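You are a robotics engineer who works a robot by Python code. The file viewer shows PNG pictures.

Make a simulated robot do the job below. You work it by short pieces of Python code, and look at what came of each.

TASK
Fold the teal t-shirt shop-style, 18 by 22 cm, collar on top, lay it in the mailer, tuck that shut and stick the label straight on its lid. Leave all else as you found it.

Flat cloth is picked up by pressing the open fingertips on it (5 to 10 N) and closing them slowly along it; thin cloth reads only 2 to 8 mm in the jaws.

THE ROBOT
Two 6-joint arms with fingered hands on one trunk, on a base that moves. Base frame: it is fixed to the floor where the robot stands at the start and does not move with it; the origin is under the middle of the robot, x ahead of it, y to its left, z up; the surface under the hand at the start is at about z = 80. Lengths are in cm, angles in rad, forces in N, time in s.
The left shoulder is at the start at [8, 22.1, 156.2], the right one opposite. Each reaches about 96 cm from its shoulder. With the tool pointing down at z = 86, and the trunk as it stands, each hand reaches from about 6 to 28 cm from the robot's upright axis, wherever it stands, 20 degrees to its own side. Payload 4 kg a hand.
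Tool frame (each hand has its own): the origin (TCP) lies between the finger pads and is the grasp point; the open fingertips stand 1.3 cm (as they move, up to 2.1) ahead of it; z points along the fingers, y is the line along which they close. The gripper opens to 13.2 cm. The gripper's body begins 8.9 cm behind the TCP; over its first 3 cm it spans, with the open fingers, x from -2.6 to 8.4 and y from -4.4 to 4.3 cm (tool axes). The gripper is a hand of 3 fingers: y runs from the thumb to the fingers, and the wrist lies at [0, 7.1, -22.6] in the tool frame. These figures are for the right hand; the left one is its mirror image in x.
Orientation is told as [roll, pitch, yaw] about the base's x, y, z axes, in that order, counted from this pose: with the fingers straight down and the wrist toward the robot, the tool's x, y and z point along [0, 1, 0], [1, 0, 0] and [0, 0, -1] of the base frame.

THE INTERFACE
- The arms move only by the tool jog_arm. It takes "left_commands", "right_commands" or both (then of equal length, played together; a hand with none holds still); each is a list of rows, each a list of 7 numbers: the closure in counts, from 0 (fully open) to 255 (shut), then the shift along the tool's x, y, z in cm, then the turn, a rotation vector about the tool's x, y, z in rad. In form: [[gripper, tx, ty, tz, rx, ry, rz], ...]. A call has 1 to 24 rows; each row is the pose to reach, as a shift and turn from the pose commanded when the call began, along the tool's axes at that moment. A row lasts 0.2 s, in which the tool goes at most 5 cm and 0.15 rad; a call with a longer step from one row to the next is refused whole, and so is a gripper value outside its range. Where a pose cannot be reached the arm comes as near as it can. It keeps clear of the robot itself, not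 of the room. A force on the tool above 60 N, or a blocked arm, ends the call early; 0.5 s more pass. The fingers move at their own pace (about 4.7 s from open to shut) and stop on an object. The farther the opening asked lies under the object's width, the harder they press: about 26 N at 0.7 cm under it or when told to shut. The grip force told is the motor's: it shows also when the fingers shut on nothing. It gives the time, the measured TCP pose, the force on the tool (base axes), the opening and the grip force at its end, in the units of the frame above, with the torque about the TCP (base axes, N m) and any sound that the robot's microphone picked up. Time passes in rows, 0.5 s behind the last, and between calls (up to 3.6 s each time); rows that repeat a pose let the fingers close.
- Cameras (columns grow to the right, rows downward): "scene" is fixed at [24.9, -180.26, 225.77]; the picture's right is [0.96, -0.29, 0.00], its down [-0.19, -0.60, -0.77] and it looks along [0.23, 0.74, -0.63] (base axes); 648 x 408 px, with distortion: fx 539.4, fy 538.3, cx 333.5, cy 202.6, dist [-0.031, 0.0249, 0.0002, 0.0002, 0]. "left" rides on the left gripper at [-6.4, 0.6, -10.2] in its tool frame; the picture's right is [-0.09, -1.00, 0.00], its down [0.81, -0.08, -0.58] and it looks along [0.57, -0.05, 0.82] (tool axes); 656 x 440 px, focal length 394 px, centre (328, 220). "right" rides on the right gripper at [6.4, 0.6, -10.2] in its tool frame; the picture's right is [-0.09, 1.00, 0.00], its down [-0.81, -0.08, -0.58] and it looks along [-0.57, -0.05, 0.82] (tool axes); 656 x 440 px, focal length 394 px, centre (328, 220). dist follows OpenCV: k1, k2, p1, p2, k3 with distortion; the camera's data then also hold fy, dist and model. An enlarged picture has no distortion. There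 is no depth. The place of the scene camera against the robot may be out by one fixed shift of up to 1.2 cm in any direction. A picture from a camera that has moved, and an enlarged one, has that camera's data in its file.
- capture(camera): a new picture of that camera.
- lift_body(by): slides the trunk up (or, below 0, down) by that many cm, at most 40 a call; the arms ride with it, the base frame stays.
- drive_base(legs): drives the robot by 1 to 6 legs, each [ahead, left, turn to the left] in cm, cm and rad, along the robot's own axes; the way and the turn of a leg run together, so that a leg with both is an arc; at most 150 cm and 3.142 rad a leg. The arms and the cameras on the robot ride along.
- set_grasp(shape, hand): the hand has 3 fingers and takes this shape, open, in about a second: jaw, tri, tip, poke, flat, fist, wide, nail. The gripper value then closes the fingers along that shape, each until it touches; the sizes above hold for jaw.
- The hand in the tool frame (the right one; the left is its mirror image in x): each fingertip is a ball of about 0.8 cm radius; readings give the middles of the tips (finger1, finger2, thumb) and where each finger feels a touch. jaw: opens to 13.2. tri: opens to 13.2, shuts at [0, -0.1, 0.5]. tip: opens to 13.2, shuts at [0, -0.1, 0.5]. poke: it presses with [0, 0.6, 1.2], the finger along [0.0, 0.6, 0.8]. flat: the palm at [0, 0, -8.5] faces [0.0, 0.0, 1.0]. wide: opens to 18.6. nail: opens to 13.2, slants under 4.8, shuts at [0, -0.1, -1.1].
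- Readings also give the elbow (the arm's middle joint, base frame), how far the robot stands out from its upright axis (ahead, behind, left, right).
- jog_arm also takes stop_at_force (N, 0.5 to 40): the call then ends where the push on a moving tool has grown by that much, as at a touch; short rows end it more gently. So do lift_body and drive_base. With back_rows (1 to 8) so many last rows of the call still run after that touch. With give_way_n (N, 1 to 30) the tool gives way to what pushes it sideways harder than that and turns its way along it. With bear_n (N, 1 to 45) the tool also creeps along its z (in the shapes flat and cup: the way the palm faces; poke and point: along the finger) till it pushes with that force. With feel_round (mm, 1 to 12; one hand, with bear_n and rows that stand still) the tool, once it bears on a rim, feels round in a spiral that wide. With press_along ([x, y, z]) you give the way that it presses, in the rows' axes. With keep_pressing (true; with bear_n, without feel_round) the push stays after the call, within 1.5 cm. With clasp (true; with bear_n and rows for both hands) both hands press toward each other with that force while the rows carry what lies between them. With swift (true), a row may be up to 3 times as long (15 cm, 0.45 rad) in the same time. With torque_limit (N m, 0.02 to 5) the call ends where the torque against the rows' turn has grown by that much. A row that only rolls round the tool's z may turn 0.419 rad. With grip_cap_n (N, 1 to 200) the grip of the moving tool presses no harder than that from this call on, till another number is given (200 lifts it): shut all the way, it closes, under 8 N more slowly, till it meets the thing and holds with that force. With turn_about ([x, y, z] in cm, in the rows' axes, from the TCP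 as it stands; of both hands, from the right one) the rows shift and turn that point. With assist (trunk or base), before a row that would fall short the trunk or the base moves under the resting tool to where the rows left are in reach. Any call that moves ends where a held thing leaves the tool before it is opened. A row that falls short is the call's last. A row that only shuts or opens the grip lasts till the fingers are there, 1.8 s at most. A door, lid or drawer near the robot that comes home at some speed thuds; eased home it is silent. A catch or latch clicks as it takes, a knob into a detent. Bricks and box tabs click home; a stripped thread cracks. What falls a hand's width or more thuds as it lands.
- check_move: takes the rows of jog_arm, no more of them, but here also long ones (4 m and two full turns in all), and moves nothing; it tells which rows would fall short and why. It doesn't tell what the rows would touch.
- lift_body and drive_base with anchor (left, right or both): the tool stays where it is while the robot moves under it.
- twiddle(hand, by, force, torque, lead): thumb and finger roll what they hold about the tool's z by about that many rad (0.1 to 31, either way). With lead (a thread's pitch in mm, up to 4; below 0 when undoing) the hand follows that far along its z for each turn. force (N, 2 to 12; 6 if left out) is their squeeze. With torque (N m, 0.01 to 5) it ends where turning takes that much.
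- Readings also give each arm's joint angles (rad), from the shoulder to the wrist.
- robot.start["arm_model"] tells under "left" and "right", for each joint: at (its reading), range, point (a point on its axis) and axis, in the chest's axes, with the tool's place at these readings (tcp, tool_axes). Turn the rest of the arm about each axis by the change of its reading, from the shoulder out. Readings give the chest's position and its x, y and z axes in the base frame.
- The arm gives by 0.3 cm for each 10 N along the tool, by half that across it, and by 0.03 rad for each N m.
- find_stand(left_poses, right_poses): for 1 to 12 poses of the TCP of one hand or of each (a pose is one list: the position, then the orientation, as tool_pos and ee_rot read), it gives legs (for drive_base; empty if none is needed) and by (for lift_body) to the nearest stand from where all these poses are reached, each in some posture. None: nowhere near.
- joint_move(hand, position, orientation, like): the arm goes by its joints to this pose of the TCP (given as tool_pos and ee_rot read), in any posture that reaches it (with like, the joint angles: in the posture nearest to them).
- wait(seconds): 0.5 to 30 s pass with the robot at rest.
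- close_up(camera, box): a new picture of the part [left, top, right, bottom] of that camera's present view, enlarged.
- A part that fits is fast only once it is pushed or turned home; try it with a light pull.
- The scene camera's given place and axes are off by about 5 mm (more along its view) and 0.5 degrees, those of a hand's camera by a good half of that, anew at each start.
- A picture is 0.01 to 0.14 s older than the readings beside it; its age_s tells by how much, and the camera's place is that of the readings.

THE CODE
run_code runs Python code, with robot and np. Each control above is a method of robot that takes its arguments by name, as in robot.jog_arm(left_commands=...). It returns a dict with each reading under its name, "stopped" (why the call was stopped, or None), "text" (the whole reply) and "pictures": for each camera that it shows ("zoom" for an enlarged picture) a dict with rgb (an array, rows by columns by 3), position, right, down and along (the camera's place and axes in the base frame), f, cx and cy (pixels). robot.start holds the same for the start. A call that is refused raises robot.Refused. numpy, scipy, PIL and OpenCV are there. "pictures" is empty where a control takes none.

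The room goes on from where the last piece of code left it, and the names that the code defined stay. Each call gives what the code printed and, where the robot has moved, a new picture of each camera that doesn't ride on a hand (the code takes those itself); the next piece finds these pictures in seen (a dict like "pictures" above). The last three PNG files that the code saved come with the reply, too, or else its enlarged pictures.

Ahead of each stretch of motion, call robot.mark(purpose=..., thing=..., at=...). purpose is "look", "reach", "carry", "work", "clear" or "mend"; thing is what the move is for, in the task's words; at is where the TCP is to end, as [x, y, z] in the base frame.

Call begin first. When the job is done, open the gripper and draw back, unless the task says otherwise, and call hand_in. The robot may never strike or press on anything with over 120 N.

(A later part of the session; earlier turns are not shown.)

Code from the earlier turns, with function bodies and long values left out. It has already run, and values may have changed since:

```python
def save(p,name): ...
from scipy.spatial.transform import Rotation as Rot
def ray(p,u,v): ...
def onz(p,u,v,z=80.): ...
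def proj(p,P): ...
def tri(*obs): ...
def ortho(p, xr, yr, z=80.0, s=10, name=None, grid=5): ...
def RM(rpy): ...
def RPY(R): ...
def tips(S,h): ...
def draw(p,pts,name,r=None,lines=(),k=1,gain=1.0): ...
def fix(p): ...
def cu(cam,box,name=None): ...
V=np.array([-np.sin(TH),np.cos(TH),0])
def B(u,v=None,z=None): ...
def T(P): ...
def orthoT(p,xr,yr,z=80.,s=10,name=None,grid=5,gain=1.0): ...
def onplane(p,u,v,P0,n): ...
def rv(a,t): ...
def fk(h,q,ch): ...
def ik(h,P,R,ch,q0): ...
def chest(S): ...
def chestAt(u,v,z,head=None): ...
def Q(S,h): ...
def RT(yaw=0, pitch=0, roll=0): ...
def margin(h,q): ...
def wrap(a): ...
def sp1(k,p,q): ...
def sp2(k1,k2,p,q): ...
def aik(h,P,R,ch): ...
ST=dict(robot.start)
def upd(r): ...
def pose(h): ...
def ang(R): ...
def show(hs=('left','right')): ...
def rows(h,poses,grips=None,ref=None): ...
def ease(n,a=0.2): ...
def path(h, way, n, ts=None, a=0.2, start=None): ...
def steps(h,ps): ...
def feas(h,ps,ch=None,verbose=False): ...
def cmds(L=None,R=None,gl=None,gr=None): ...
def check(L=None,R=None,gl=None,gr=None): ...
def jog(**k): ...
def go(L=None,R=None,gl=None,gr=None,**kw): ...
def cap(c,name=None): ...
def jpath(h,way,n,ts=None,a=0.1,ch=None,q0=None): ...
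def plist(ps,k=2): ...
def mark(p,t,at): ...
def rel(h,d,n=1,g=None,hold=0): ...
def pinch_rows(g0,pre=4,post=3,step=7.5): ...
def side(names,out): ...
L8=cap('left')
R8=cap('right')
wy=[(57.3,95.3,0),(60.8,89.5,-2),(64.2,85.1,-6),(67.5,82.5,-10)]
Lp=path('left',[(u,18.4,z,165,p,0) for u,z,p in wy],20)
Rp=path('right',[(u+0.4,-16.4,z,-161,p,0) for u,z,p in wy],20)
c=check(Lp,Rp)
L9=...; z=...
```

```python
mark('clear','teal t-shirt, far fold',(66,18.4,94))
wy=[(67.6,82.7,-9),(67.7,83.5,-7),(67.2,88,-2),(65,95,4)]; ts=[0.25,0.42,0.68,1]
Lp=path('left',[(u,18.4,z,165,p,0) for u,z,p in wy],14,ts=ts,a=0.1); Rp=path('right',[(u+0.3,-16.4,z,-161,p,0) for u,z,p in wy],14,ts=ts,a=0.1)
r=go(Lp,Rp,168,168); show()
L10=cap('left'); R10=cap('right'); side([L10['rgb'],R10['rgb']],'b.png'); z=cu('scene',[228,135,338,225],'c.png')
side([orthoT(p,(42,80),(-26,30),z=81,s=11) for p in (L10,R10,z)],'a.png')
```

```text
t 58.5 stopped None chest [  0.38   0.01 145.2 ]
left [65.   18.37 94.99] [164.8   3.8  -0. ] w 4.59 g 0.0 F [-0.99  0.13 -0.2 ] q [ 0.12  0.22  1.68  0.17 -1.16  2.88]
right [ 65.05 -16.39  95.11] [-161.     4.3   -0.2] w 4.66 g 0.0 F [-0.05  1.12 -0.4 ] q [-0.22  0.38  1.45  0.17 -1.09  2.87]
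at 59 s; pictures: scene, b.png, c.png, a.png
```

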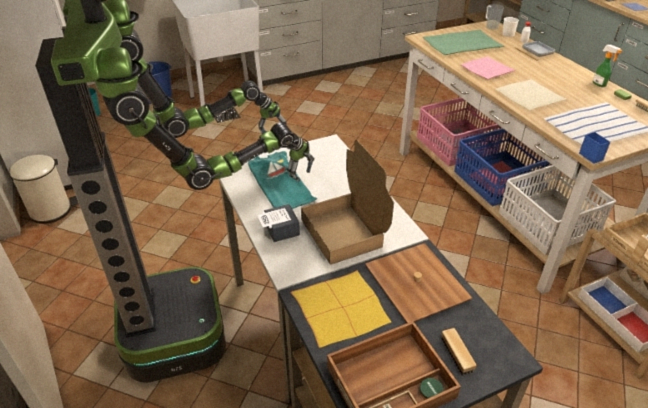

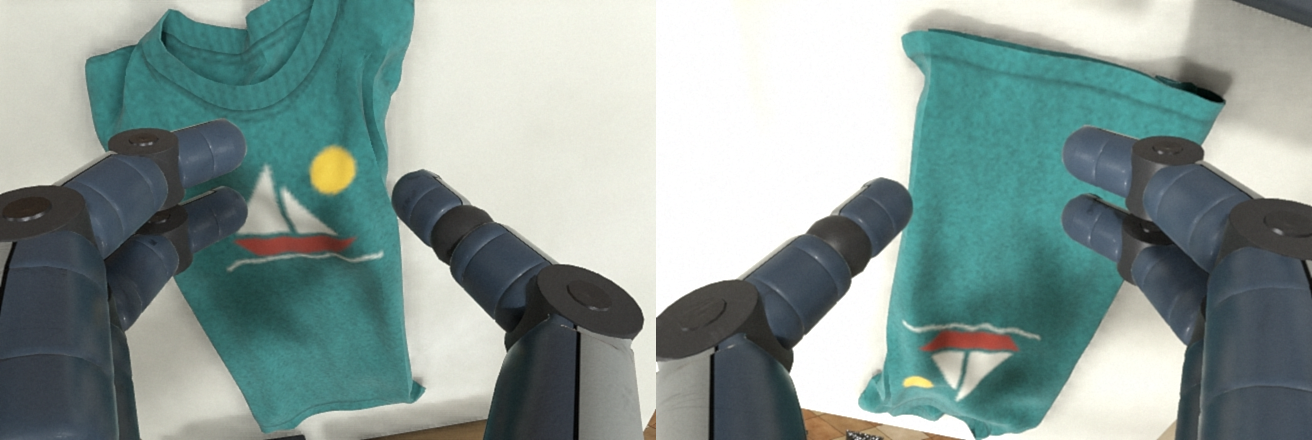

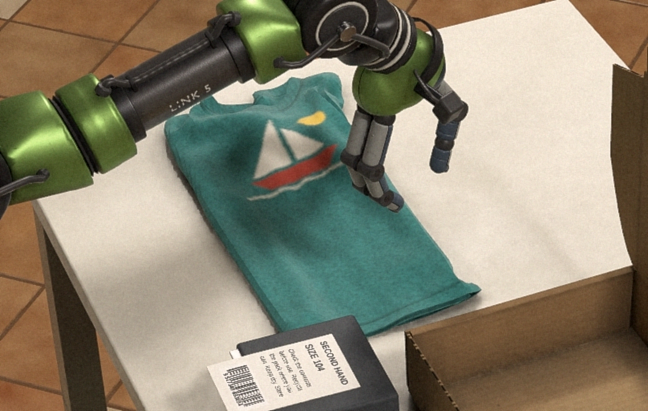

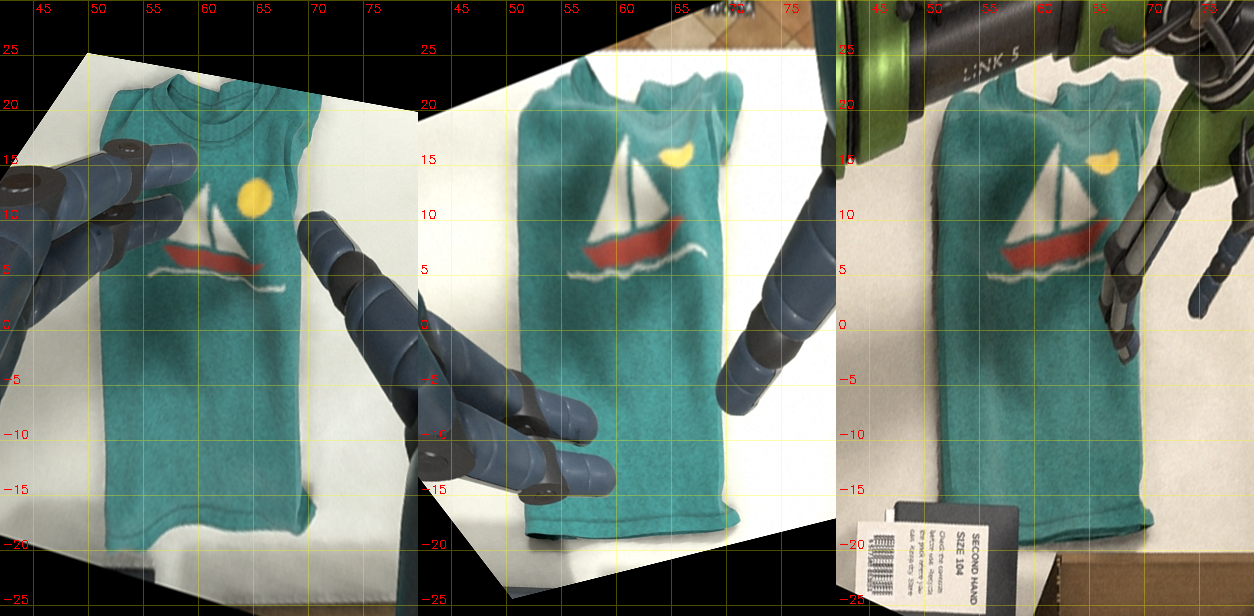

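```python
def seg(a,b,r0,r1,n): return [(np.array(a)*(1-t)+np.array(b)*t,r0*(1-t)+r1*t) for t in np.linspace(0,1,n)]
def handsph(h,w=0.8):
    s=[]; k=(w-0.8)/2
    for x,sg in ((1.2,1),(-1.2,1),(0,-1)):
        tp=(x,sg*(0.9+k),0.45); dp=(x,sg*(2.8+0.87*k),-0.8-0.1*k); pp=(x,sg*(4.3+0.55*k),-3.8-0.2*k); bs=(x,sg*2.6,-8.8)
        s+=seg(tp,dp,0.8,0.95,3)+seg(dp,pp,0.95,1.2,4)[1:]+seg(pp,bs,1.2,1.2,5)[1:]
    for y in (-2.2,0,2.2): s+=[(np.array([0,y,-11.2]),2.8)]
    s+=[(np.array([0,0.3,-13.3]),3.4)]
    s+=seg((0,2,-16.4),(0,5.5,-20.7),3.5,3.6,3)
    s+=[(np.array([7.0,0.6,-10.8]),1.6),(np.array([5,0.6,-12.3]),1.0),(np.array([3.4,0.6,-13]),1.0)]
    C=np.array([c for c,r in s],float); r=np.array([r for c,r in s])
    if h=='left': C[:,0]*=-1
    return C,r
HS={}
def body(h,P,R,ch,w=0.8):
    key=(h,round(w,1))
    if key not in HS: HS[key]=handsph(h,w)
    C,r=HS[key]; C=P+C@R.T
    m,q=aik(h,P,R,ch)[0]; _,_,pt=fk(h,q,ch); el,wr,sh=pt[2],pt[4],pt[1]
    fa=(wr-pt[3]); fa/=np.linalg.norm(fa); lk=pt[5]-wr; ax=np.cross(fa,lk); ax/=np.linalg.norm(ax)+1e-9
    s=[(wr+ax*1.5,4.6),(wr-ax*1.5,4.6),(wr-fa*7,4.3)]+seg(wr-fa*11,pt[3],3.4,3.8,4)+seg(pt[3],el,4.3,5.8,3)[1:]+seg(el,sh,5,5,5)[1:-1]
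    return T(np.vstack([C,[c for c,_ in s]])),np.r_[r,[x for _,x in s]],m
def dbox(C,r,lo,hi):
    d=np.maximum(np.array(lo)-C,C-np.array(hi)); return (np.linalg.norm(np.maximum(d,0),axis=1)+np.minimum(d.max(1),0)-r).min()
OBS=dict(front=((59.6,-54.5,80),(59.9,-27,87)),lw=((59.6,-27.9,80),(81.8,-27,87)),rw=((59.6,-54.5,80),(81.8,-53.6,87)),lid=((81.5,-60,80),(81.9,-21.8,115)),block=((41.5,-35,80),(56,-23.2,87.6)),table=((37,-58,76),(101,27,80)))
def clear(pl,pr,ch,w=0.8,obs=OBS):
    a=body('left',B(pl[:3]),RT(*pl[3:]),ch,w); b=body('right',B(pr[:3]),RT(*pr[3:]),ch,w)
    o={'hh':(np.linalg.norm(a[0][:,None]-b[0][None],axis=2)-a[1][:,None]-b[1][None]).min(),'qL':a[2]*10,'qR':b[2]*10}
    for k,(lo,hi) in obs.items(): o['L'+k]=dbox(a[0],a[1],lo,hi); o['R'+k]=dbox(b[0],b[1],lo,hi)
    return o
def worst(o,n=5): return {k:round(float(v),1) for k,v in sorted(o.items(),key=lambda kv:kv[1])[:n]}
ch=chest(ST); nb={k:v for k,v in OBS.items() if k!='table'}
for far in ('left','right'):
  for yl,yr in ((90,-90),(105,-105),(115,-115),(120,-90),(90,-120),(125,-125)):
    ul,ur=(66.6,54) if far=='left' else (54,66.6)
    print(far,yl,yr,worst(clear((ul,1.4,82,yl,0,0),(ur,1.4,82,yr,0,0),ch,4.5,nb),3))
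from scipy.optimize import minimize
for far in ('left','right'):
  for lim in (15,25,35):
    ul,ur=(76.8,64.2) if far=='left' else (64.2,76.8)
    def ps(x): return (ul,-49.6,84.3,x[0],x[1],x[2]),(ur,-49.6,84.3,x[3],x[4],x[5]),chestAt(x[6],x[7],x[8])
    def cost(x):
        o=clear(*ps(x)); v=np.array(list(o.values()))
        dl=np.degrees(Rot.from_matrix(RT(*x[:3])@RT(105).T).magnitude()); dr=np.degrees(Rot.from_matrix(RT(*x[3:6])@RT(-105).T).magnitude())
        return np.log(np.exp(-3*v).sum())/3+0.2*max(0,dl-lim)+0.2*max(0,dr-lim)+max(0,x[6]-8)+max(0,x[8]-158)
    s=minimize(cost,[110,12,0,-110,12,0,6,-41,145],method='Powell',options=dict(maxfev=900,xtol=0.05))
    print(far,lim,s.x.round(0),worst(clear(*ps(s.x)),6))
```

```text
left 90 -90 {'hh': 1.2, 'qL': 6.4, 'qR': 7.4}
left 105 -105 {'hh': 2.0, 'qL': 7.9, 'qR': 8.9}
left 115 -115 {'hh': 2.8, 'qR': 8.0, 'qL': 8.6}
left 120 -90 {'hh': 0.8, 'qR': 7.4, 'qL': 8.9}
left 90 -120 {'hh': 2.7, 'qL': 6.4, 'qR': 7.0}
left 125 -125 {'hh': 3.2, 'qR': 5.9, 'qL': 7.8}
right 90 -90 {'qR': -3.7, 'hh': 1.2, 'qL': 6.3}
right 105 -105 {'qR': -2.3, 'hh': 2.0, 'qL': 7.9}
right 115 -115 {'qR': -1.5, 'hh': 2.8, 'qL': 8.1}
right 120 -90 {'qR': -3.7, 'hh': 2.7, 'qL': 7.1}
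right 90 -120 {'qR': -1.1, 'hh': 0.8, 'qL': 6.3}
right 125 -125 {'qR': -0.8, 'hh': 3.2, 'qL': 6.1}
left 15 [111.  14.  -2. -98.  13.  -3.   8. -58. 144.] {'Rrw': -0.6, 'Llid': -0.5, 'Lrw': -0.4, 'hh': 0.3, 'Rfront': 0.7, 'Ltable': 2.7}
left 25 [ 121.   14.  -11. -101.   17.  -18.    8.  -52.  145.] {'Llid': 0.2, 'Rrw': 0.2, 'Lrw': 0.6, 'Rfront': 0.6, 'hh': 0.7, 'Ltable': 2.7}
left 35 [134.  12. -13. -97.  20. -27.   3. -39. 135.] {'Rrw': 0.7, 'Llid': 0.8, 'Rfront': 0.9, 'hh': 1.0, 'Lrw': 1.2, 'Rtable': 2.8}
right 15 [ 104.    3.  -15. -113.   12.   -4.    8.  -38.  145.] {'Rrw': -0.8, 'Rlid': -0.7, 'Lrw': 0.3, 'Lfront': 0.7, 'hh': 1.1, 'Rtable': 2.8}
right 25 [ 105.    6.  -24. -115.   18.  -16.    8.  -38.  141.] {'Rrw': 0.1, 'Lfront': 0.4, 'hh': 0.5, 'Rlid': 0.6, 'Lrw': 0.9, 'Ltable': 2.7}
right 35 [ 106.   -1.  -35. -130.   15.  -24.    4.  -30.  135.] {'Rrw': 0.5, 'Lfront': 0.8, 'Rlid': 1.0, 'hh': 1.0, 'Lrw': 1.3, 'Ltable': 2.3}
at 59 s; pictures: none, as the robot has not moved
```

```python
zb=cu('scene',[105,255,325,400],'a.png')
OBS['table']=((37,-58,76),(101,27,80))
for far in ('left','right'):
  for lim in (22,30):
    ul,ur=(76.0,64.3) if far=='left' else (64.3,76.0)
    def ps(x): return (ul,-49.3,84.0,x[0],x[1],x[2]),(ur,-49.3,84.0,x[3],x[4],x[5]),chestAt(5,-41,x[6])
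    def cost(x):
        o=clear(*ps(x)); o['hh']-=0.6; v=np.array(list(o.values()))
        dl=np.degrees(Rot.from_matrix(RT(*x[:3])@RT(108).T).magnitude()); dr=np.degrees(Rot.from_matrix(RT(*x[3:6])@RT(-112).T).magnitude())
        return np.log(np.exp(-3*v).sum())/3+0.2*max(0,dl-lim)+0.2*max(0,dr-lim)
    s=minimize(cost,[110,12,-10,-110,12,-10,138],method='Powell',options=dict(maxfev=900,xtol=0.05))
    print(far,lim,s.x.round(0),worst(clear(*ps(s.x)),8))
```

```text
left 22 [ 115.   12.  -16. -106.   14.  -15.  140.] {'Rrw': 0.2, 'Llid': 0.2, 'Rfront': 0.3, 'Lrw': 0.9, 'hh': 1.0, 'Ltable': 2.4, 'Rtable': 2.6, 'qR': 7.5}
left 30 [ 125.   12.  -20. -121.    0.  -17.  141.] {'Rfront': 0.4, 'Rrw': 0.5, 'Llid': 1.0, 'hh': 1.2, 'Lrw': 1.5, 'Ltable': 2.4, 'Rtable': 2.5, 'qR': 6.6}
right 22 [ 110.   -0.  -22. -129.    9.  -13.  145.] {'Rrw': 0.2, 'Rlid': 0.5, 'Lfront': 0.6, 'Lrw': 1.1, 'hh': 1.4, 'Ltable': 2.3, 'Rtable': 2.5, 'qR': 7.7}
right 30 [ 106.   -3.  -30. -138.    7.  -15.  148.] {'Rrw': 0.6, 'Lfront': 1.0, 'Rlid': 1.0, 'Lrw': 1.4, 'hh': 1.8, 'Ltable': 2.2, 'Rtable': 2.5, 'qR': 5.2}
at 59 s; pictures: a.png
```

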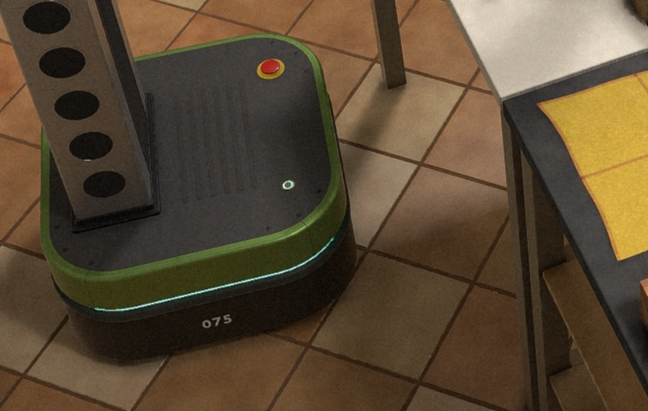

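```python
ch=chest(ST)
PL=(65.7,1.3,84.5,108,0,0); PR=(54.0,1.3,84.5,-112,2,0)
print(worst(clear(PL,PR,ch,5,nb)))
Lp=path('left',[(66.5,6,92,122,1,0),PL],16,ts=[0.6,1]); Rp=path('right',[(55,-4,92,-124,3,0),PR],16,ts=[0.6,1])
def tp(p): return tuple(np.r_[T(p[0]),ang(p[1])])
def pclear(Lp,Rp,w=0.8,obs=nb,ch=None):
    ch=ch or chest(ST); os=[clear(tp(a),tp(b),ch,w,obs) for a,b in zip(Lp,Rp)]
    print(worst({k:min(o[k] for o in os) for k in os[0]},6),steps('left',Lp),steps('right',Rp))
pclear(Lp,Rp,5)
c=check(Lp,Rp,158,158)
```

```text
{'hh': 2.1, 'qR': 8.3, 'qL': 8.5, 'Rblock': 17.8, 'Lblock': 21.2}
{'qL': 1.5, 'qR': 1.7, 'hh': 2.1, 'Rblock': 9.5, 'Rlw': 10.9, 'Rfront': 11.1} (np.float64(1.7575428435719072), 0.10470098914383681) (np.float64(2.308223411997614), 0.09047581288150089)
every row is in reach
left fingertips at the last pose, as now bent (base frame): [[64.8, 13.3, 84.1], [62.6, 12.3, 84.1], [66.4, 7.1, 84.2]]
right fingertips at the last pose, as now bent (base frame): [[53.8, 5.2, 84.1], [51.5, 5.8, 84.0], [54.2, 11.6, 84.2]]
at 59 s; pictures: scene
```

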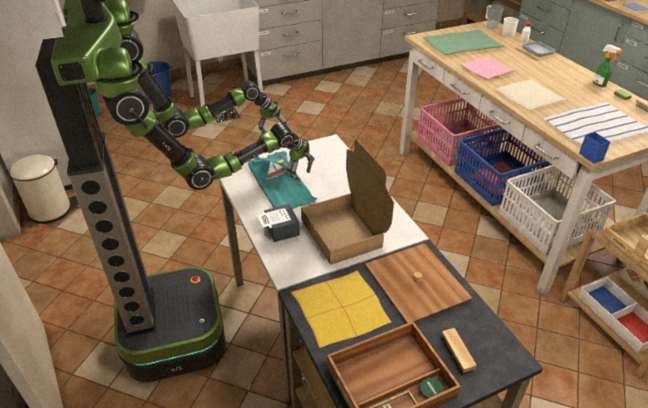

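```python
mark('reach','teal t-shirt, middle fold line',(65.7,1.3,82))
r=go(Lp,Rp,158,158); show()
L11=cap('left'); R11=cap('right'); side([L11['rgb'],R11['rgb']],'a.png')
r=jog(left_commands=rel('left',(0,0,-2.9),10),right_commands=rel('right',(0,0,-2.9),10),stop_at_force=4); show()
L11=cap('left'); R11=cap('right'); side([L11['rgb'],R11['rgb']],'b.png'); z=cu('scene',[228,125,338,225],'c.png')
```

```text
t 62.2 stopped None chest [  0.41   0.01 145.2 ]
left [65.74  1.32 84.63] [108.3   0.2   0.1] w 4.96 g 0.0 F [-1.44 -0.21  0.  ] q [-0.11  0.46  1.06  0.63 -1.17  1.98]
right [54.01  1.34 84.56] [-112.1    1.7   -0.1] w 5.03 g 0.1 F [ 0.21  0.07 -1.7 ] q [-0.51  0.29  1.29  0.54 -1.1   2.19]
t 64.8 stopped None chest [  0.33   0.01 145.21]
left [65.82  1.3  81.83] [108.3   0.3  -0. ] w 5.0 g 0.0 F [-0.46  0.36  3.3 ] q [-0.11  0.48  0.93  0.66 -1.09  1.91]
right [54.08  1.35 81.8 ] [-112.1    1.8   -0.1] w 5.03 g 0.1 F [1.02 0.07 2.3 ] q [-0.5   0.31  1.19  0.56 -1.02  2.14]
at 65 s; pictures: scene, a.png, b.png, c.png
```

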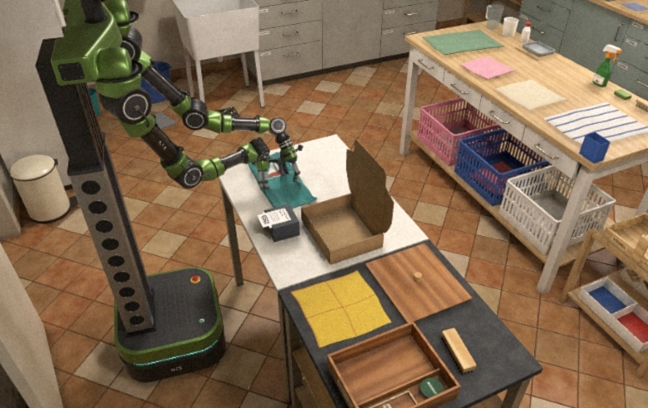

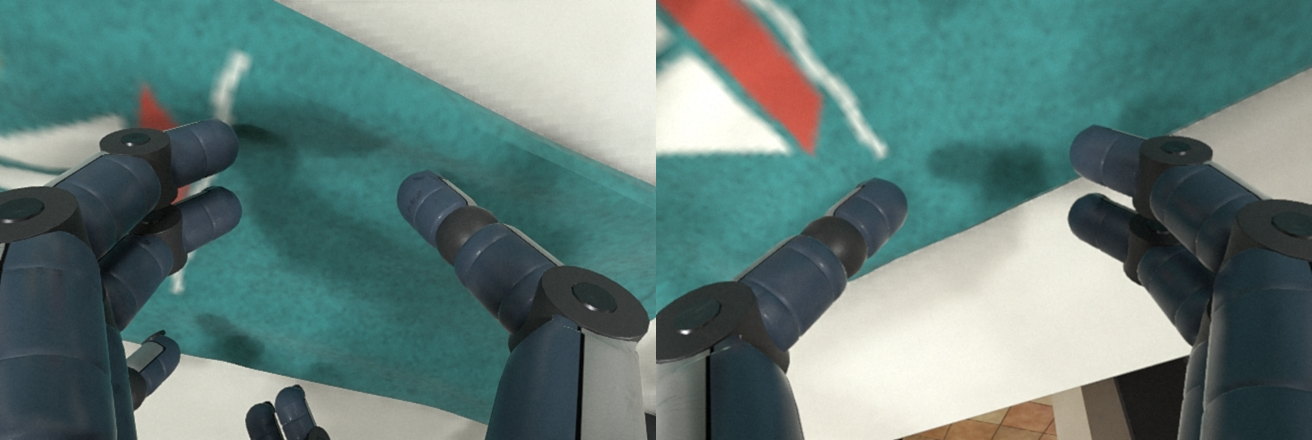

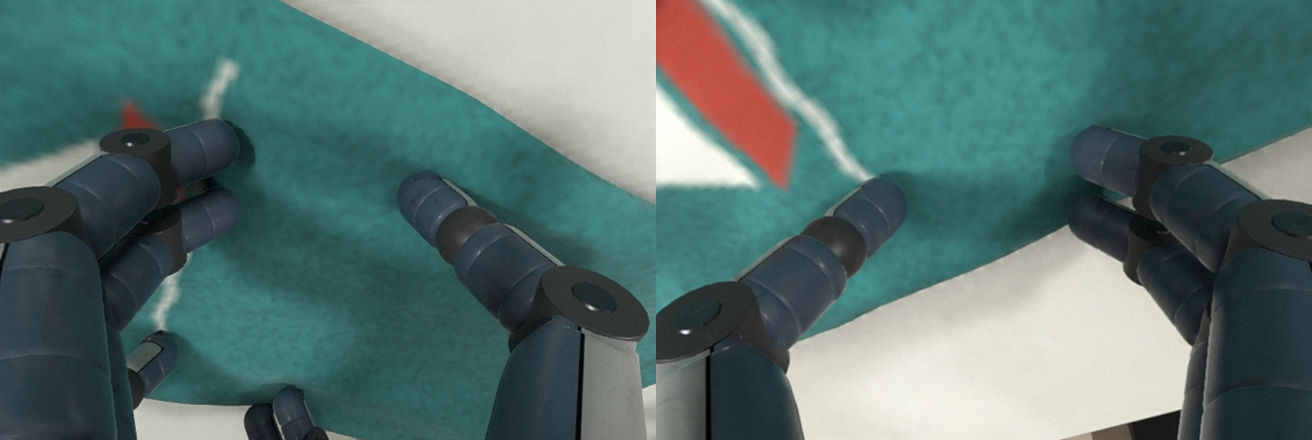

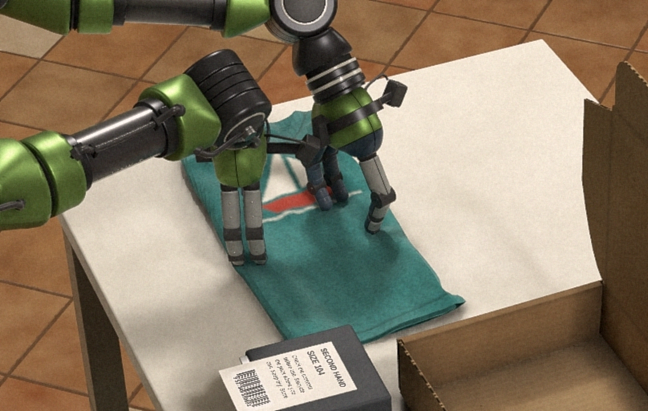

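```python
mark('work','teal t-shirt, fold in half',(66,1.3,97))
pr=pinch_rows(158,pre=3,post=2,step=7.5); print(len(pr))
r=jog(left_commands=pr,right_commands=pr,bear_n=8); show()
L12=cap('left'); R12=cap('right'); side([L12['rgb'],R12['rgb']],'a.png')
Lp=path('left',[(65.9,1.3,85,108,0,0),(66.6,1.3,92,109,1,0)],9,ts=[0.4,1]); Rp=path('right',[(54,1.3,85,-112,2,0),(54.3,1.3,92,-112,2,0)],9,ts=[0.4,1])
r=go(Lp,Rp); show()
L12=cap('left'); R12=cap('right'); side([L12['rgb'],R12['rgb']],'b.png'); z=cu('scene',[228,125,338,225],'c.png')
```

```text
18
t 72.0 stopped None chest [  0.19  -0.01 145.21]
left [65.85  1.24 81.57] [108.4   0.5   0.1] w 1.34 g 26.4 F [-0.64  0.49  7.8 ] q [-0.11  0.49  0.91  0.66 -1.07  1.9 ]
right [54.11  1.37 81.47] [-112.1    2.    -0.1] w 1.24 g 26.6 F [-0.3  -0.77  7.8 ] q [-0.5   0.31  1.17  0.57 -1.01  2.13]
t 74.6 stopped None chest [  0.42   0.   145.2 ]
left [66.55  1.36 91.53] [108.7   0.6  -0.1] w 1.28 g 26.0 F [-1.22 -0.04 -0.7 ] q [-0.1   0.46  1.25  0.59 -1.32  2.1 ]
right [54.32  1.24 91.7 ] [-112.1    1.8   -0.1] w 1.22 g 26.2 F [ 1.57 -0.31 -0.2 ] q [-0.5   0.3   1.49  0.5  -1.28  2.3 ]
at 75 s; pictures: scene, a.png, b.png, c.png
```

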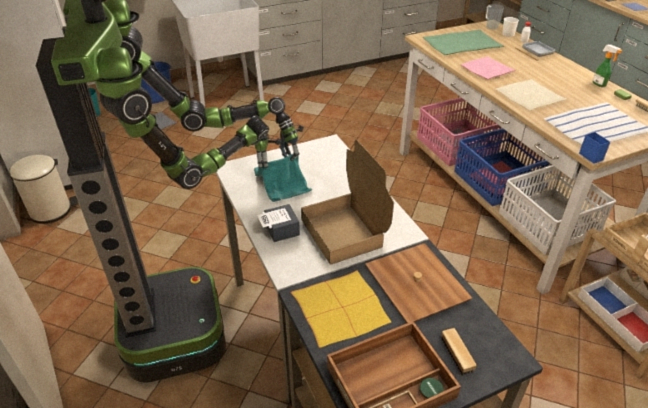

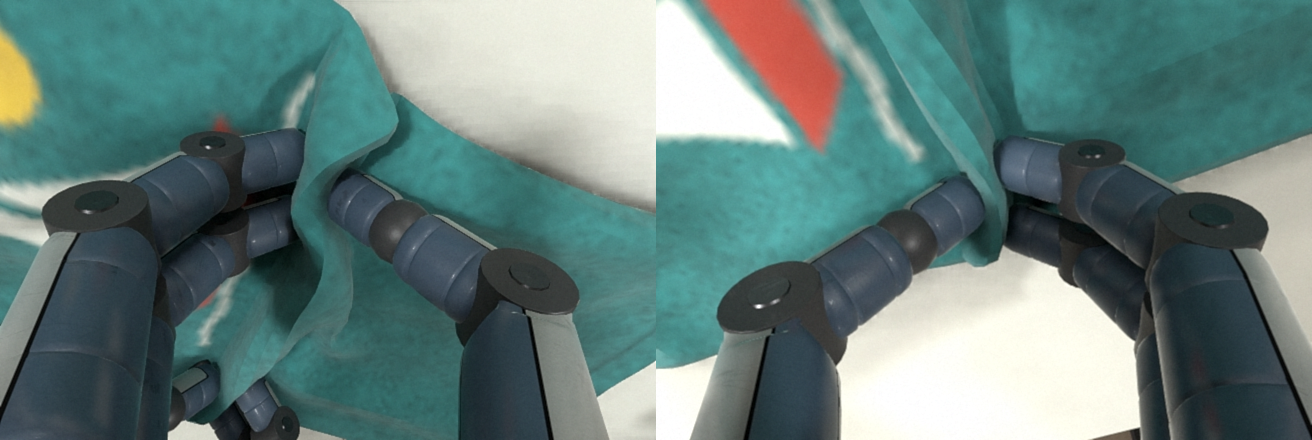

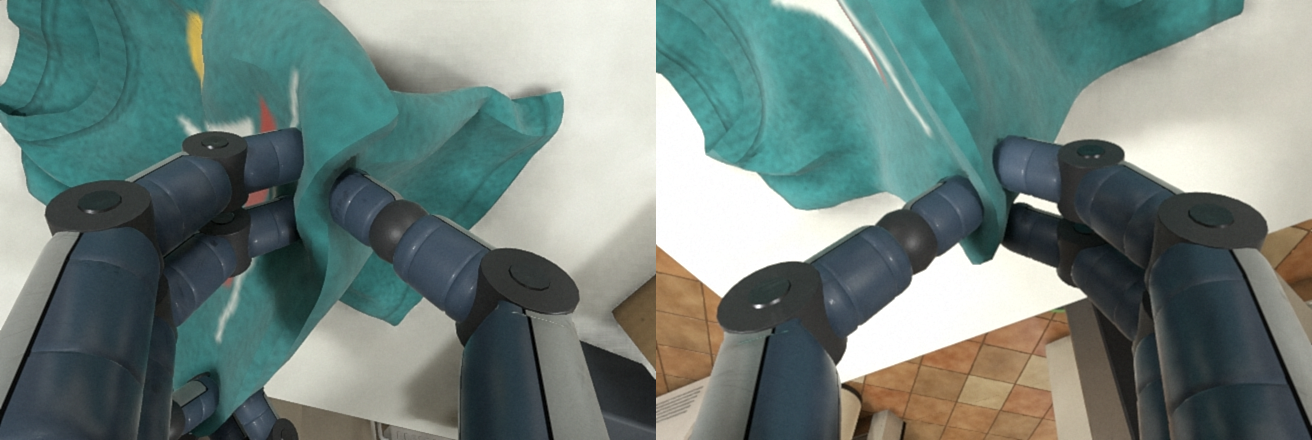

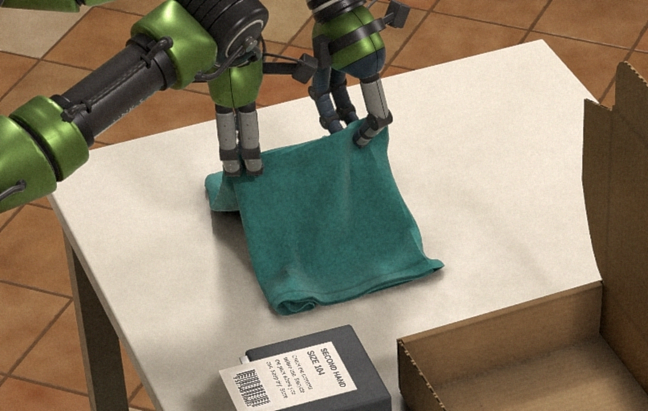

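```python
for cz in (140,145,148,152):
    chb=chestAt(5,-41,cz)
    print(cz,'end',worst(clear((76.2,-49.3,84,120,12,-18),(64.1,-49.3,84,-112,8,-16),chb),7))
    for zt in (108,111):
        print('   top',zt,worst(clear((76.2,-32,zt,118,14,0),(64.1,-32,zt,-112,12,0),chb),4), worst(clear((71.2,1.3,zt,118,14,0),(59.1,1.3,zt,-112,12,0),chestAt(0,0,cz,0)),4))
```

```text
140 end {'Rfront': 0.2, 'Llid': 0.3, 'Rrw': 0.3, 'hh': 1.1, 'Lrw': 1.2, 'Ltable': 2.4, 'Rtable': 2.6}
   top 108 {'hh': 0.5, 'Llid': 3.1, 'qR': 4.5, 'qL': 4.8} {'hh': 0.8, 'qR': 4.1, 'qL': 5.0, 'Llid': 20.2}
   top 111 {'hh': 0.2, 'Llid': 3.1, 'qR': 3.8, 'qL': 4.2} {'hh': 0.5, 'qR': 3.4, 'qL': 4.4, 'Llid': 20.2}
145 end {'Rfront': 0.2, 'Llid': 0.3, 'Rrw': 0.3, 'hh': 1.1, 'Lrw': 1.2, 'Ltable': 2.4, 'Rtable': 2.6}
   top 108 {'hh': 0.9, 'Llid': 3.1, 'qR': 5.2, 'qL': 5.8} {'hh': 1.0, 'qR': 5.2, 'qL': 6.0, 'Llid': 20.2}
   top 111 {'hh': 0.7, 'Llid': 3.1, 'qR': 4.9, 'qL': 5.2} {'hh': 1.0, 'qR': 4.5, 'qL': 5.4, 'Llid': 20.2}
148 end {'qL': -1.6, 'Rfront': 0.2, 'Llid': 0.3, 'Rrw': 0.3, 'hh': 1.1, 'Lrw': 1.2, 'Ltable': 2.4}
   top 108 {'hh': 1.0, 'Llid': 3.1, 'qR': 5.4, 'qL': 6.4} {'hh': 1.0, 'qR': 5.8, 'qL': 6.7, 'Llid': 20.2}
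   top 111 {'hh': 0.9, 'Llid': 3.1, 'qR': 5.2, 'qL': 5.8} {'hh': 1.0, 'qR': 5.2, 'qL': 6.0, 'Llid': 20.2}
152 end {'qL': -4.1, 'Rfront': 0.2, 'Llid': 0.3, 'Rrw': 0.3, 'hh': 1.1, 'Lrw': 1.2, 'Ltable': 2.4}
   top 108 {'hh': 1.0, 'Llid': 3.1, 'qR': 5.8, 'qL': 7.2} {'hh': 1.0, 'qR': 6.8, 'qL': 7.6, 'Llid': 20.2}
   top 111 {'hh': 1.0, 'Llid': 3.1, 'qR': 5.5, 'qL': 6.6} {'hh': 1.0, 'qR': 6.1, 'qL': 6.9, 'Llid': 20.2}
at 75 s; pictures: none, as the robot has not moved
```

```python
mark('work','teal t-shirt, fold in half',(70,0,109))
Lp=path('left',[(67.5,1.3,101,111,4,0),(70,0,109,114,7,0)],12); Rp=path('right',[(55.35,1.3,101,-112,5,0),(57.9,0,109,-113,9,0)],12)
pclear(Lp,Rp,1.2); c=check(Lp,Rp)
if 'short' not in c['text']:
    r=go(Lp,Rp); show()
    L13=cap('left'); R13=cap('right'); side([L13['rgb'],R13['rgb']],'b.png'); z=cu('scene',[238,120,338,205],'c.png')
```

```text
{'hh': 2.0, 'qR': 4.3, 'qL': 4.8, 'Llid': 19.3, 'Rblock': 20.5, 'Lblock': 23.9} (np.float64(1.9061451873455082), 0.014625072191610734) (np.float64(1.8677380920378817), 0.014865856383987082)
every row is in reach
left fingertips at the last pose, as now bent (base frame): [[70.0, 10.8, 108.7], [67.9, 9.5, 108.6], [70.0, 8.5, 109.0]]
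right fingertips at the last pose, as now bent (base frame): [[58.3, 6.4, 108.8], [56.0, 7.1, 108.4], [57.6, 8.5, 108.9]]
t 77.4 stopped None chest [  0.48  -0.01 145.2 ]
left [ 70.04   0.05 109.05] [113.8   6.7  -0.1] w 1.28 g 26.1 F [-1.24 -0.24 -1.3 ] q [-0.13  0.59  1.54  0.5  -1.54  2.35]
right [ 57.87  -0.05 108.91] [-113.1    8.8    0.4] w 1.21 g 26.2 F [1.64 0.18 1.  ] q [-0.47  0.45  1.78  0.46 -1.57  2.42]
at 78 s; pictures: scene, b.png, c.png
```

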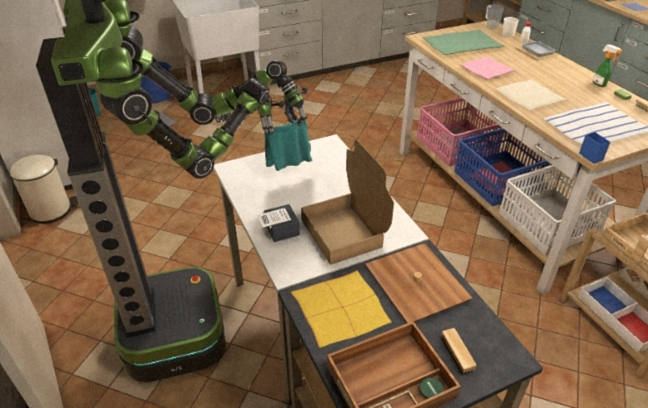

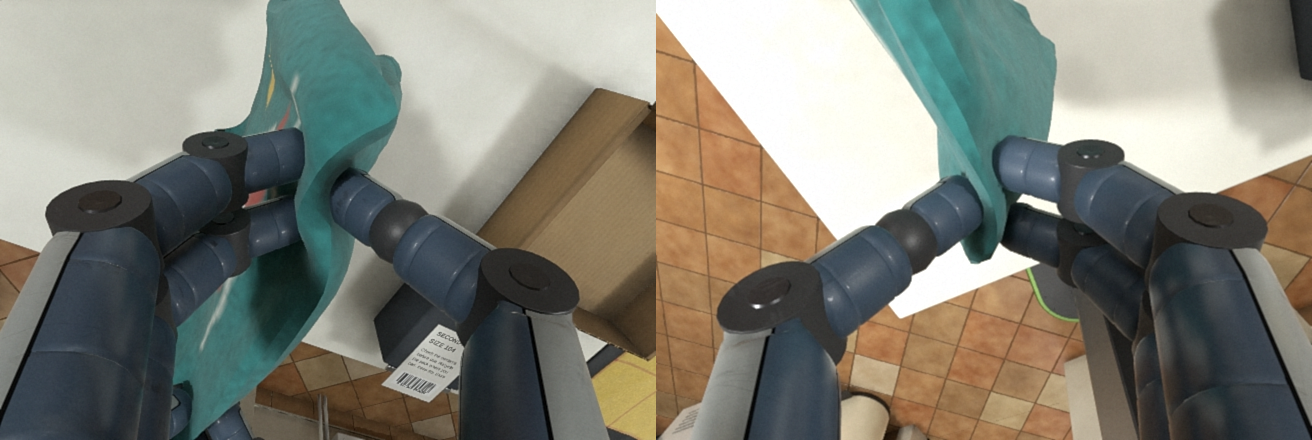

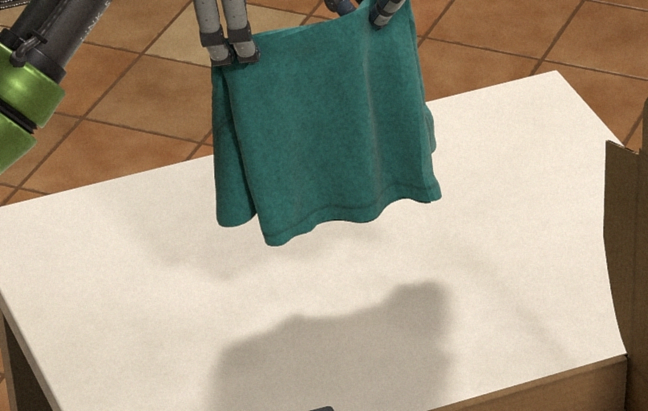

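```python
for vv in (-1,-2.5,-4): print('hem',vv,T(onplane(z,268,245,B(0,vv,0),V)),T(onplane(z,441,199,B(0,vv,0),V)),T(onplane(z,350,221,B(0,vv,0),V)))
for vv in (1,2.5,4): print('sh',vv,T(onplane(z,219,225,B(0,vv,0),V)),T(onplane(z,436,147,B(0,vv,0),V)))
print(T(tri((z,441,199),(L13,399,62))[0]),tri((z,441,199),(L13,399,62))[1])
print('box hinge-left corner',T(onz(L13,597,88,80)),T(onz(L13,648,104,87)))
ims=[orthoT(L13,(40,90),(-60,10),z=87,s=10),orthoT(L13,(40,90),(-60,10),z=80,s=10)]; side(ims,'a.png')
```

```text
hem -1 [58.82 -1.   88.36] [75.69 -1.   88.46] [66.73 -1.   88.65]
hem -2.5 [58.35 -2.5  89.49] [75.08 -2.5  89.59] [66.2  -2.5  89.77]
hem -4 [57.88 -4.   90.61] [74.48 -4.   90.71] [65.66 -4.   90.9 ]
sh 1 [55.05  1.   90.39] [76.16  1.   92.84]
sh 2.5 [55.48  2.5  89.3 ] [76.76  2.5  91.76]
sh 4 [55.91  4.   88.2 ] [77.37  4.   90.68]
[74.32 -4.4  91.01] [0.01, 0.01]
box hinge-left corner [ 81.98 -26.59  80.  ] [ 81.89 -26.43  87.  ]
at 78 s; pictures: a.png
```

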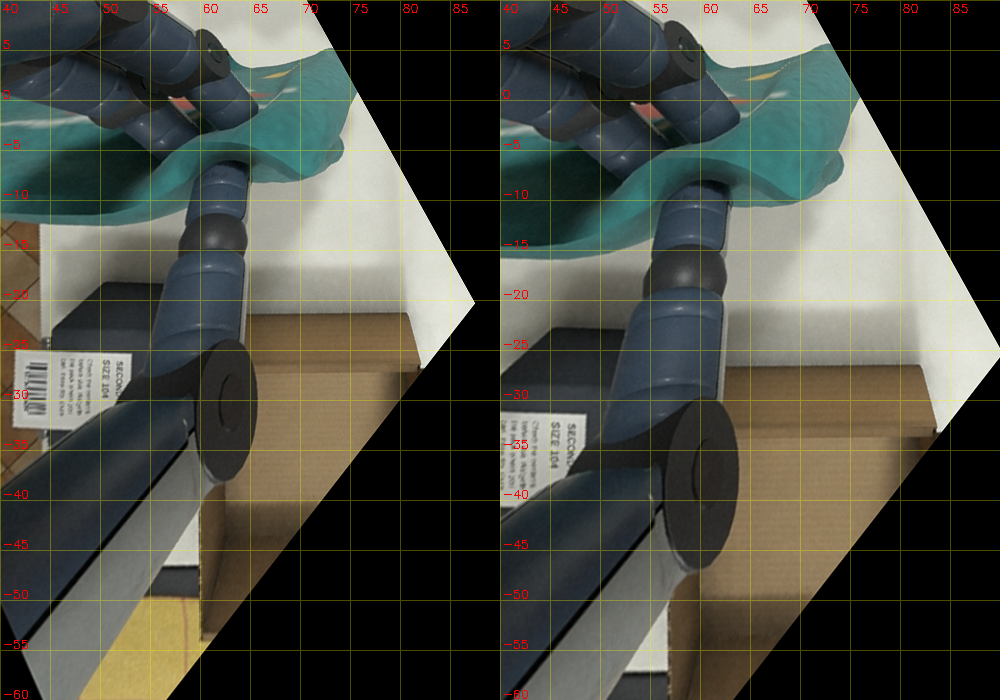

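```python
OBS.update(front=((59.6,-54.3,80),(59.9,-26.9,87)),lw=((59.6,-27.8,80),(81.8,-26.9,87)),rw=((59.6,-54.3,80),(81.8,-53.4,87)))
nb={k:v for k,v in OBS.items() if k!='table'}
for bu,bv in ((4.5,-29),(5.5,-29),(4.5,-32)):
  for cz in (141,145):
    chb=chestAt(bu,bv,cz,0)
    print(bu,bv,cz,'end',worst(clear((75.9,-49.1,84,120,12,-18),(63.8,-49.1,84,-112,6,-16),chb),9))
    print('   mid',worst(clear((75.9,-34,100,118,15,0),(63.8,-34,100,-112,12,0),chb),4))
```

```text
4.5 -29 141 end {'Rfront': 0.0, 'Rrw': 0.3, 'Llid': 0.6, 'hh': 0.9, 'Lrw': 1.2, 'Ltable': 2.4, 'Rtable': 2.6, 'qL': 5.2, 'qR': 6.7}
   mid {'hh': 0.9, 'Llid': 1.1, 'qR': 5.4, 'qL': 6.5}
4.5 -29 145 end {'qL': -1.2, 'Rfront': 0.0, 'Rrw': 0.3, 'Llid': 0.6, 'hh': 0.9, 'Lrw': 1.2, 'Ltable': 2.4, 'Rtable': 2.6, 'qR': 7.8}
   mid {'hh': 0.9, 'Llid': 1.1, 'qR': 6.3, 'qL': 7.0}
5.5 -29 141 end {'Rfront': 0.0, 'Rrw': 0.3, 'Llid': 0.6, 'hh': 0.9, 'Lrw': 1.2, 'Ltable': 2.4, 'Rtable': 2.6, 'qL': 6.3, 'qR': 6.6}
   mid {'hh': 0.9, 'Llid': 1.1, 'qR': 5.3, 'qL': 6.4}
5.5 -29 145 end {'qL': -0.5, 'Rfront': 0.0, 'Rrw': 0.3, 'Llid': 0.6, 'hh': 0.9, 'Lrw': 1.2, 'Ltable': 2.4, 'Rtable': 2.6, 'qR': 7.6}
   mid {'hh': 0.9, 'Llid': 1.1, 'qR': 6.2, 'qL': 6.8}
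4.5 -32 141 end {'Rfront': 0.0, 'Rrw': 0.3, 'Llid': 0.6, 'hh': 0.9, 'Lrw': 1.2, 'Ltable': 2.4, 'Rtable': 2.6, 'qL': 6.8, 'qR': 6.9}
   mid {'hh': 0.9, 'Llid': 1.1, 'qR': 5.7, 'qL': 6.9}
4.5 -32 145 end {'qL': -0.1, 'Rfront': 0.0, 'Rrw': 0.3, 'Llid': 0.6, 'hh': 0.9, 'Lrw': 1.2, 'Ltable': 2.4, 'Rtable': 2.6, 'qR': 8.0}
   mid {'hh': 0.9, 'Llid': 1.1, 'qR': 6.6, 'qL': 7.4}
at 78 s; pictures: none, as the robot has not moved
```

```python
def leg_to(u,v,head=None):
    x,y,th=ST['robot x, y, heading']; d=B(u,v,0)[:2]-np.array([x,y]); dth=0 if head is None else head-th
    a=th+dth/2; k=1 if abs(dth)<1e-3 else (dth/2)/np.sin(dth/2)
    return [float(k*(d[0]*np.cos(a)+d[1]*np.sin(a))),float(k*(-d[0]*np.sin(a)+d[1]*np.cos(a))),float(dth)]
def basep(): x,y,th=ST['robot x, y, heading']; return T([x,y,0])[:2],round(np.degrees(th),2)
chb=chestAt(5.5,-31,138.2,0)
print(worst(clear((75.9,-49.1,84,120,12,-18),(63.8,-49.1,84,-112,6,-16),chb),9))
mark('carry','folded t-shirt to the mailer',(75.6,-17,102))
lg=leg_to(5.6,-16.5); print(lg)
r=upd(robot.drive_base(legs=[lg])); show(); print(basep())
r=upd(robot.lift_body(by=-7)); show()
L14=cap('left'); R14=cap('right'); side([L14['rgb'],R14['rgb']],'b.png'); z=cu('scene',[268,145,398,245],'c.png')
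```

```text
{'Rfront': 0.0, 'Rrw': 0.3, 'Llid': 0.6, 'hh': 0.9, 'Lrw': 1.2, 'Ltable': 2.4, 'Rtable': 2.6, 'qR': 6.0, 'qL': 8.6}
[7.7067938327674534, -15.923720925182769, 0.0]
t 80.4 stopped None chest [  5.86 -16.97 145.2 ]
left [ 75.42 -17.02 109.02] [113.7   6.7   0. ] w 1.28 g 26.4 F [-0.87  0.32 -0.4 ] q [-0.13  0.6   1.54  0.5  -1.54  2.35]
right [ 63.28 -17.14 108.91] [-113.3    8.8    0.5] w 1.21 g 26.4 F [2.03 0.84 0.6 ] q [-0.47  0.45  1.78  0.46 -1.57  2.42]
(array([  5.26, -16.74]), np.float64(-0.23))
t 82.3 stopped None chest [  5.74 -16.77 138.23]
left [ 75.3  -16.88 102.09] [113.8   6.8  -0.1] w 1.28 g 26.4 F [-0.42 -0.15 -0.6 ] q [-0.13  0.59  1.54  0.5  -1.54  2.35]
right [ 63.19 -16.98 102.01] [-113.1    8.9    0.3] w 1.21 g 25.8 F [2.23 0.11 0.3 ] q [-0.47  0.45  1.78  0.46 -1.58  2.42]
at 83 s; pictures: scene, b.png, c.png
```

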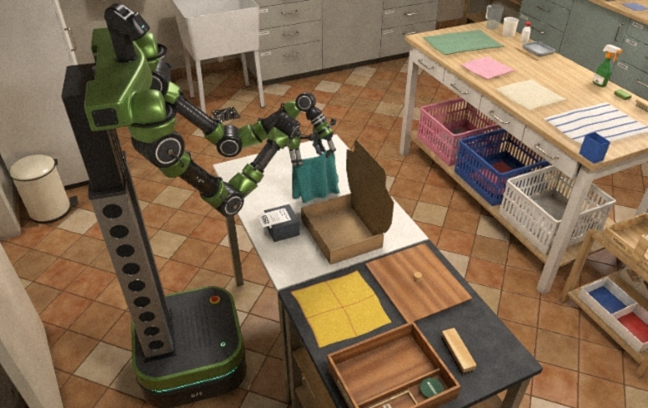

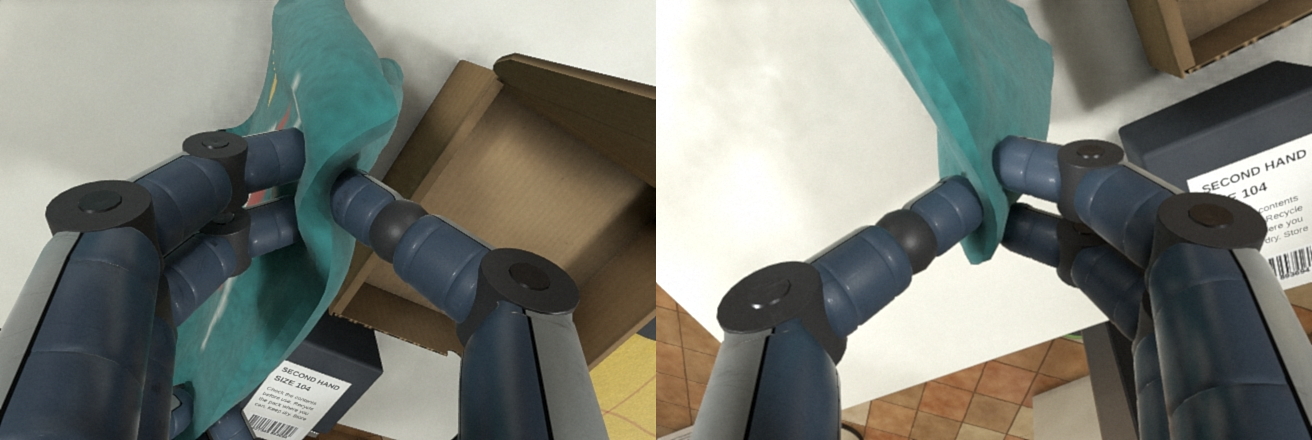

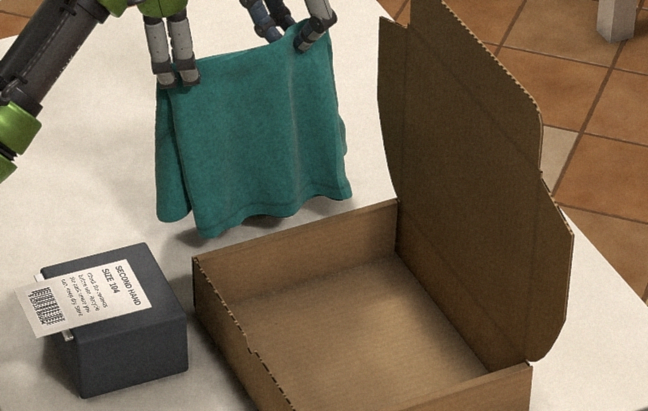

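```python
side([orthoT(L14,(50,90),(-56,-15),z=87,s=15),orthoT(R14,(40,70),(-56,-15),z=87,s=15),orthoT(z,(55,90),(-56,-15),z=87,s=15)],'a.png')
a=cu('left',[420,20,656,180],'b.png')
for n,o in dict(fl=((L14,330,312),(R14,527,77),(z,193,259)),hl=((L14,497,76),(z,397,200))).items():
    X,e=tri(*o); print(n,T(X),e)
print(worst(clear(tp(pose('left')),tp(pose('right')),chest(ST))))
```

```text
fl [ 59.58 -27.15  86.73] [0.35, 0.35, 0.09]
hl [ 82.01 -26.84  86.49] [0.02, 0.02]
{'hh': 2.2, 'Llid': 3.8, 'qR': 4.4, 'qL': 4.7, 'Rlid': 12.3}
at 83 s; pictures: a.png, b.png
```

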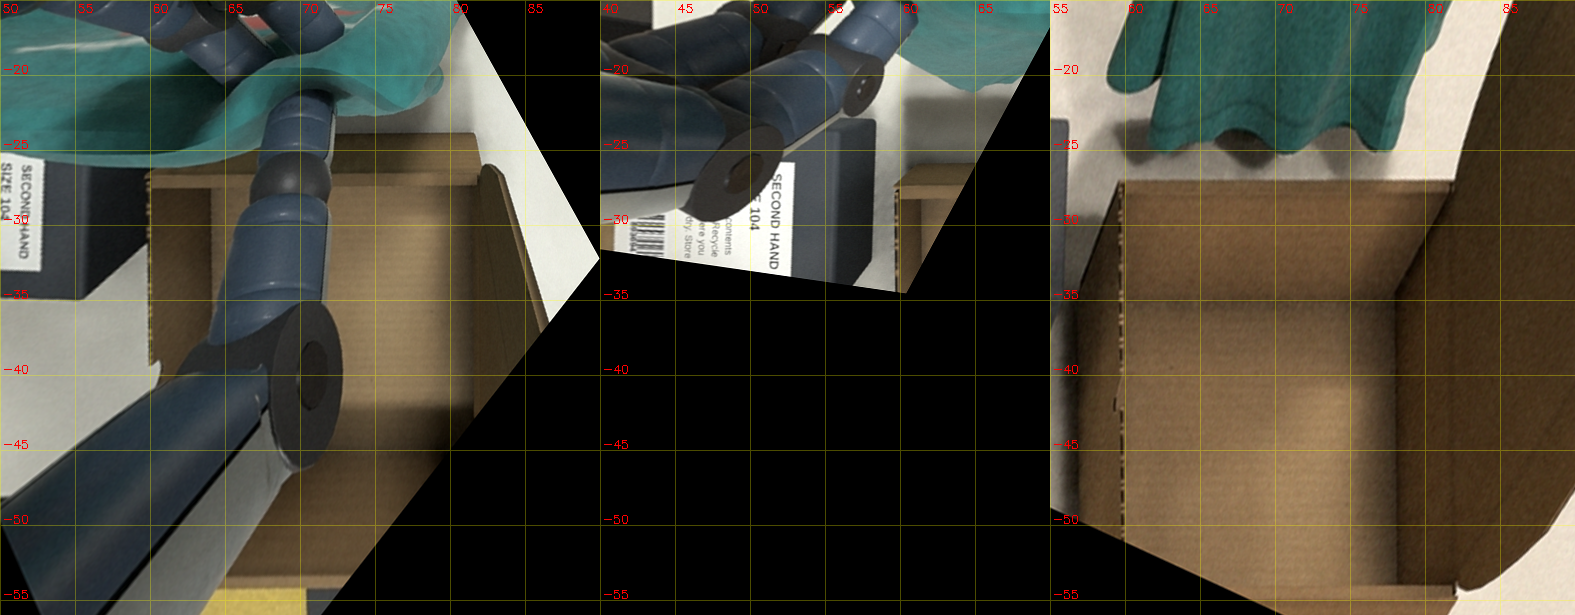

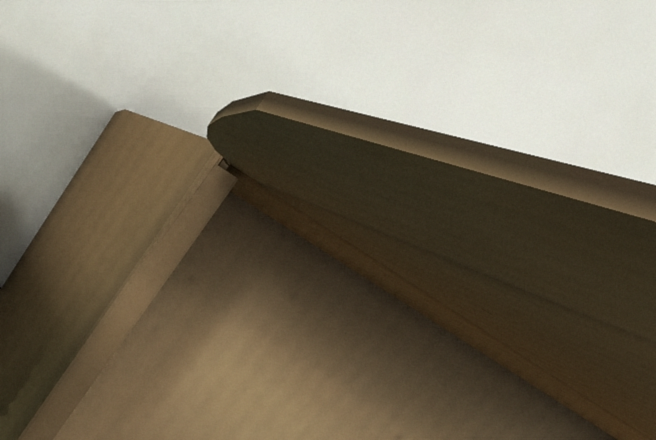

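```python
mark('carry','folded t-shirt into the mailer',(75.8,-49,84))
r=upd(robot.drive_base(legs=[leg_to(5.4,-27.2)])); show(); print(basep())
z=cu('scene',[268,145,398,245],'a.png')
Lp=path('left',[(75.6,-31,100.5,118,15,0),(75.7,-37,95.3,119,15,0)],12,ts=[0.45,1]); Rp=path('right',[(63.6,-31,100.5,-112,13,0),(63.7,-37,95.3,-112,12,0)],12,ts=[0.45,1])
pclear(Lp,Rp,1.2); c=check(Lp,Rp)
```

```text
t 84.9 stopped None chest [  5.95 -27.18 138.22]
left [ 75.5  -27.29 102.03] [113.8   6.7  -0.1] w 1.28 g 25.7 F [-0.69 -0.61 -0.1 ] q [-0.13  0.59  1.54  0.5  -1.54  2.35]
right [ 63.41 -27.42 101.94] [-113.1    8.9    0.3] w 1.21 g 26.3 F [0.66 0.42 0.6 ] q [-0.47  0.45  1.78  0.46 -1.57  2.42]
(array([  5.51, -27.28]), np.float64(-0.46))
{'Llid': -0.3, 'hh': 0.8, 'qR': 4.4, 'qL': 4.9, 'Rfront': 7.1, 'Rblock': 8.9} (np.float64(1.5698086258886532), 0.045163678354839226) (np.float64(1.580854986088267), 0.021354217383290634)
every row is in reach
left fingertips at the last pose, as now bent (base frame): [[80.4, -25.2, 95.1], [78.5, -26.6, 94.6], [80.6, -27.5, 95.3]]
right fingertips at the last pose, as now bent (base frame): [[69.0, -29.5, 95.2], [66.8, -28.9, 94.7], [68.3, -27.4, 95.3]]
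at 85 s; pictures: scene, a.png
```

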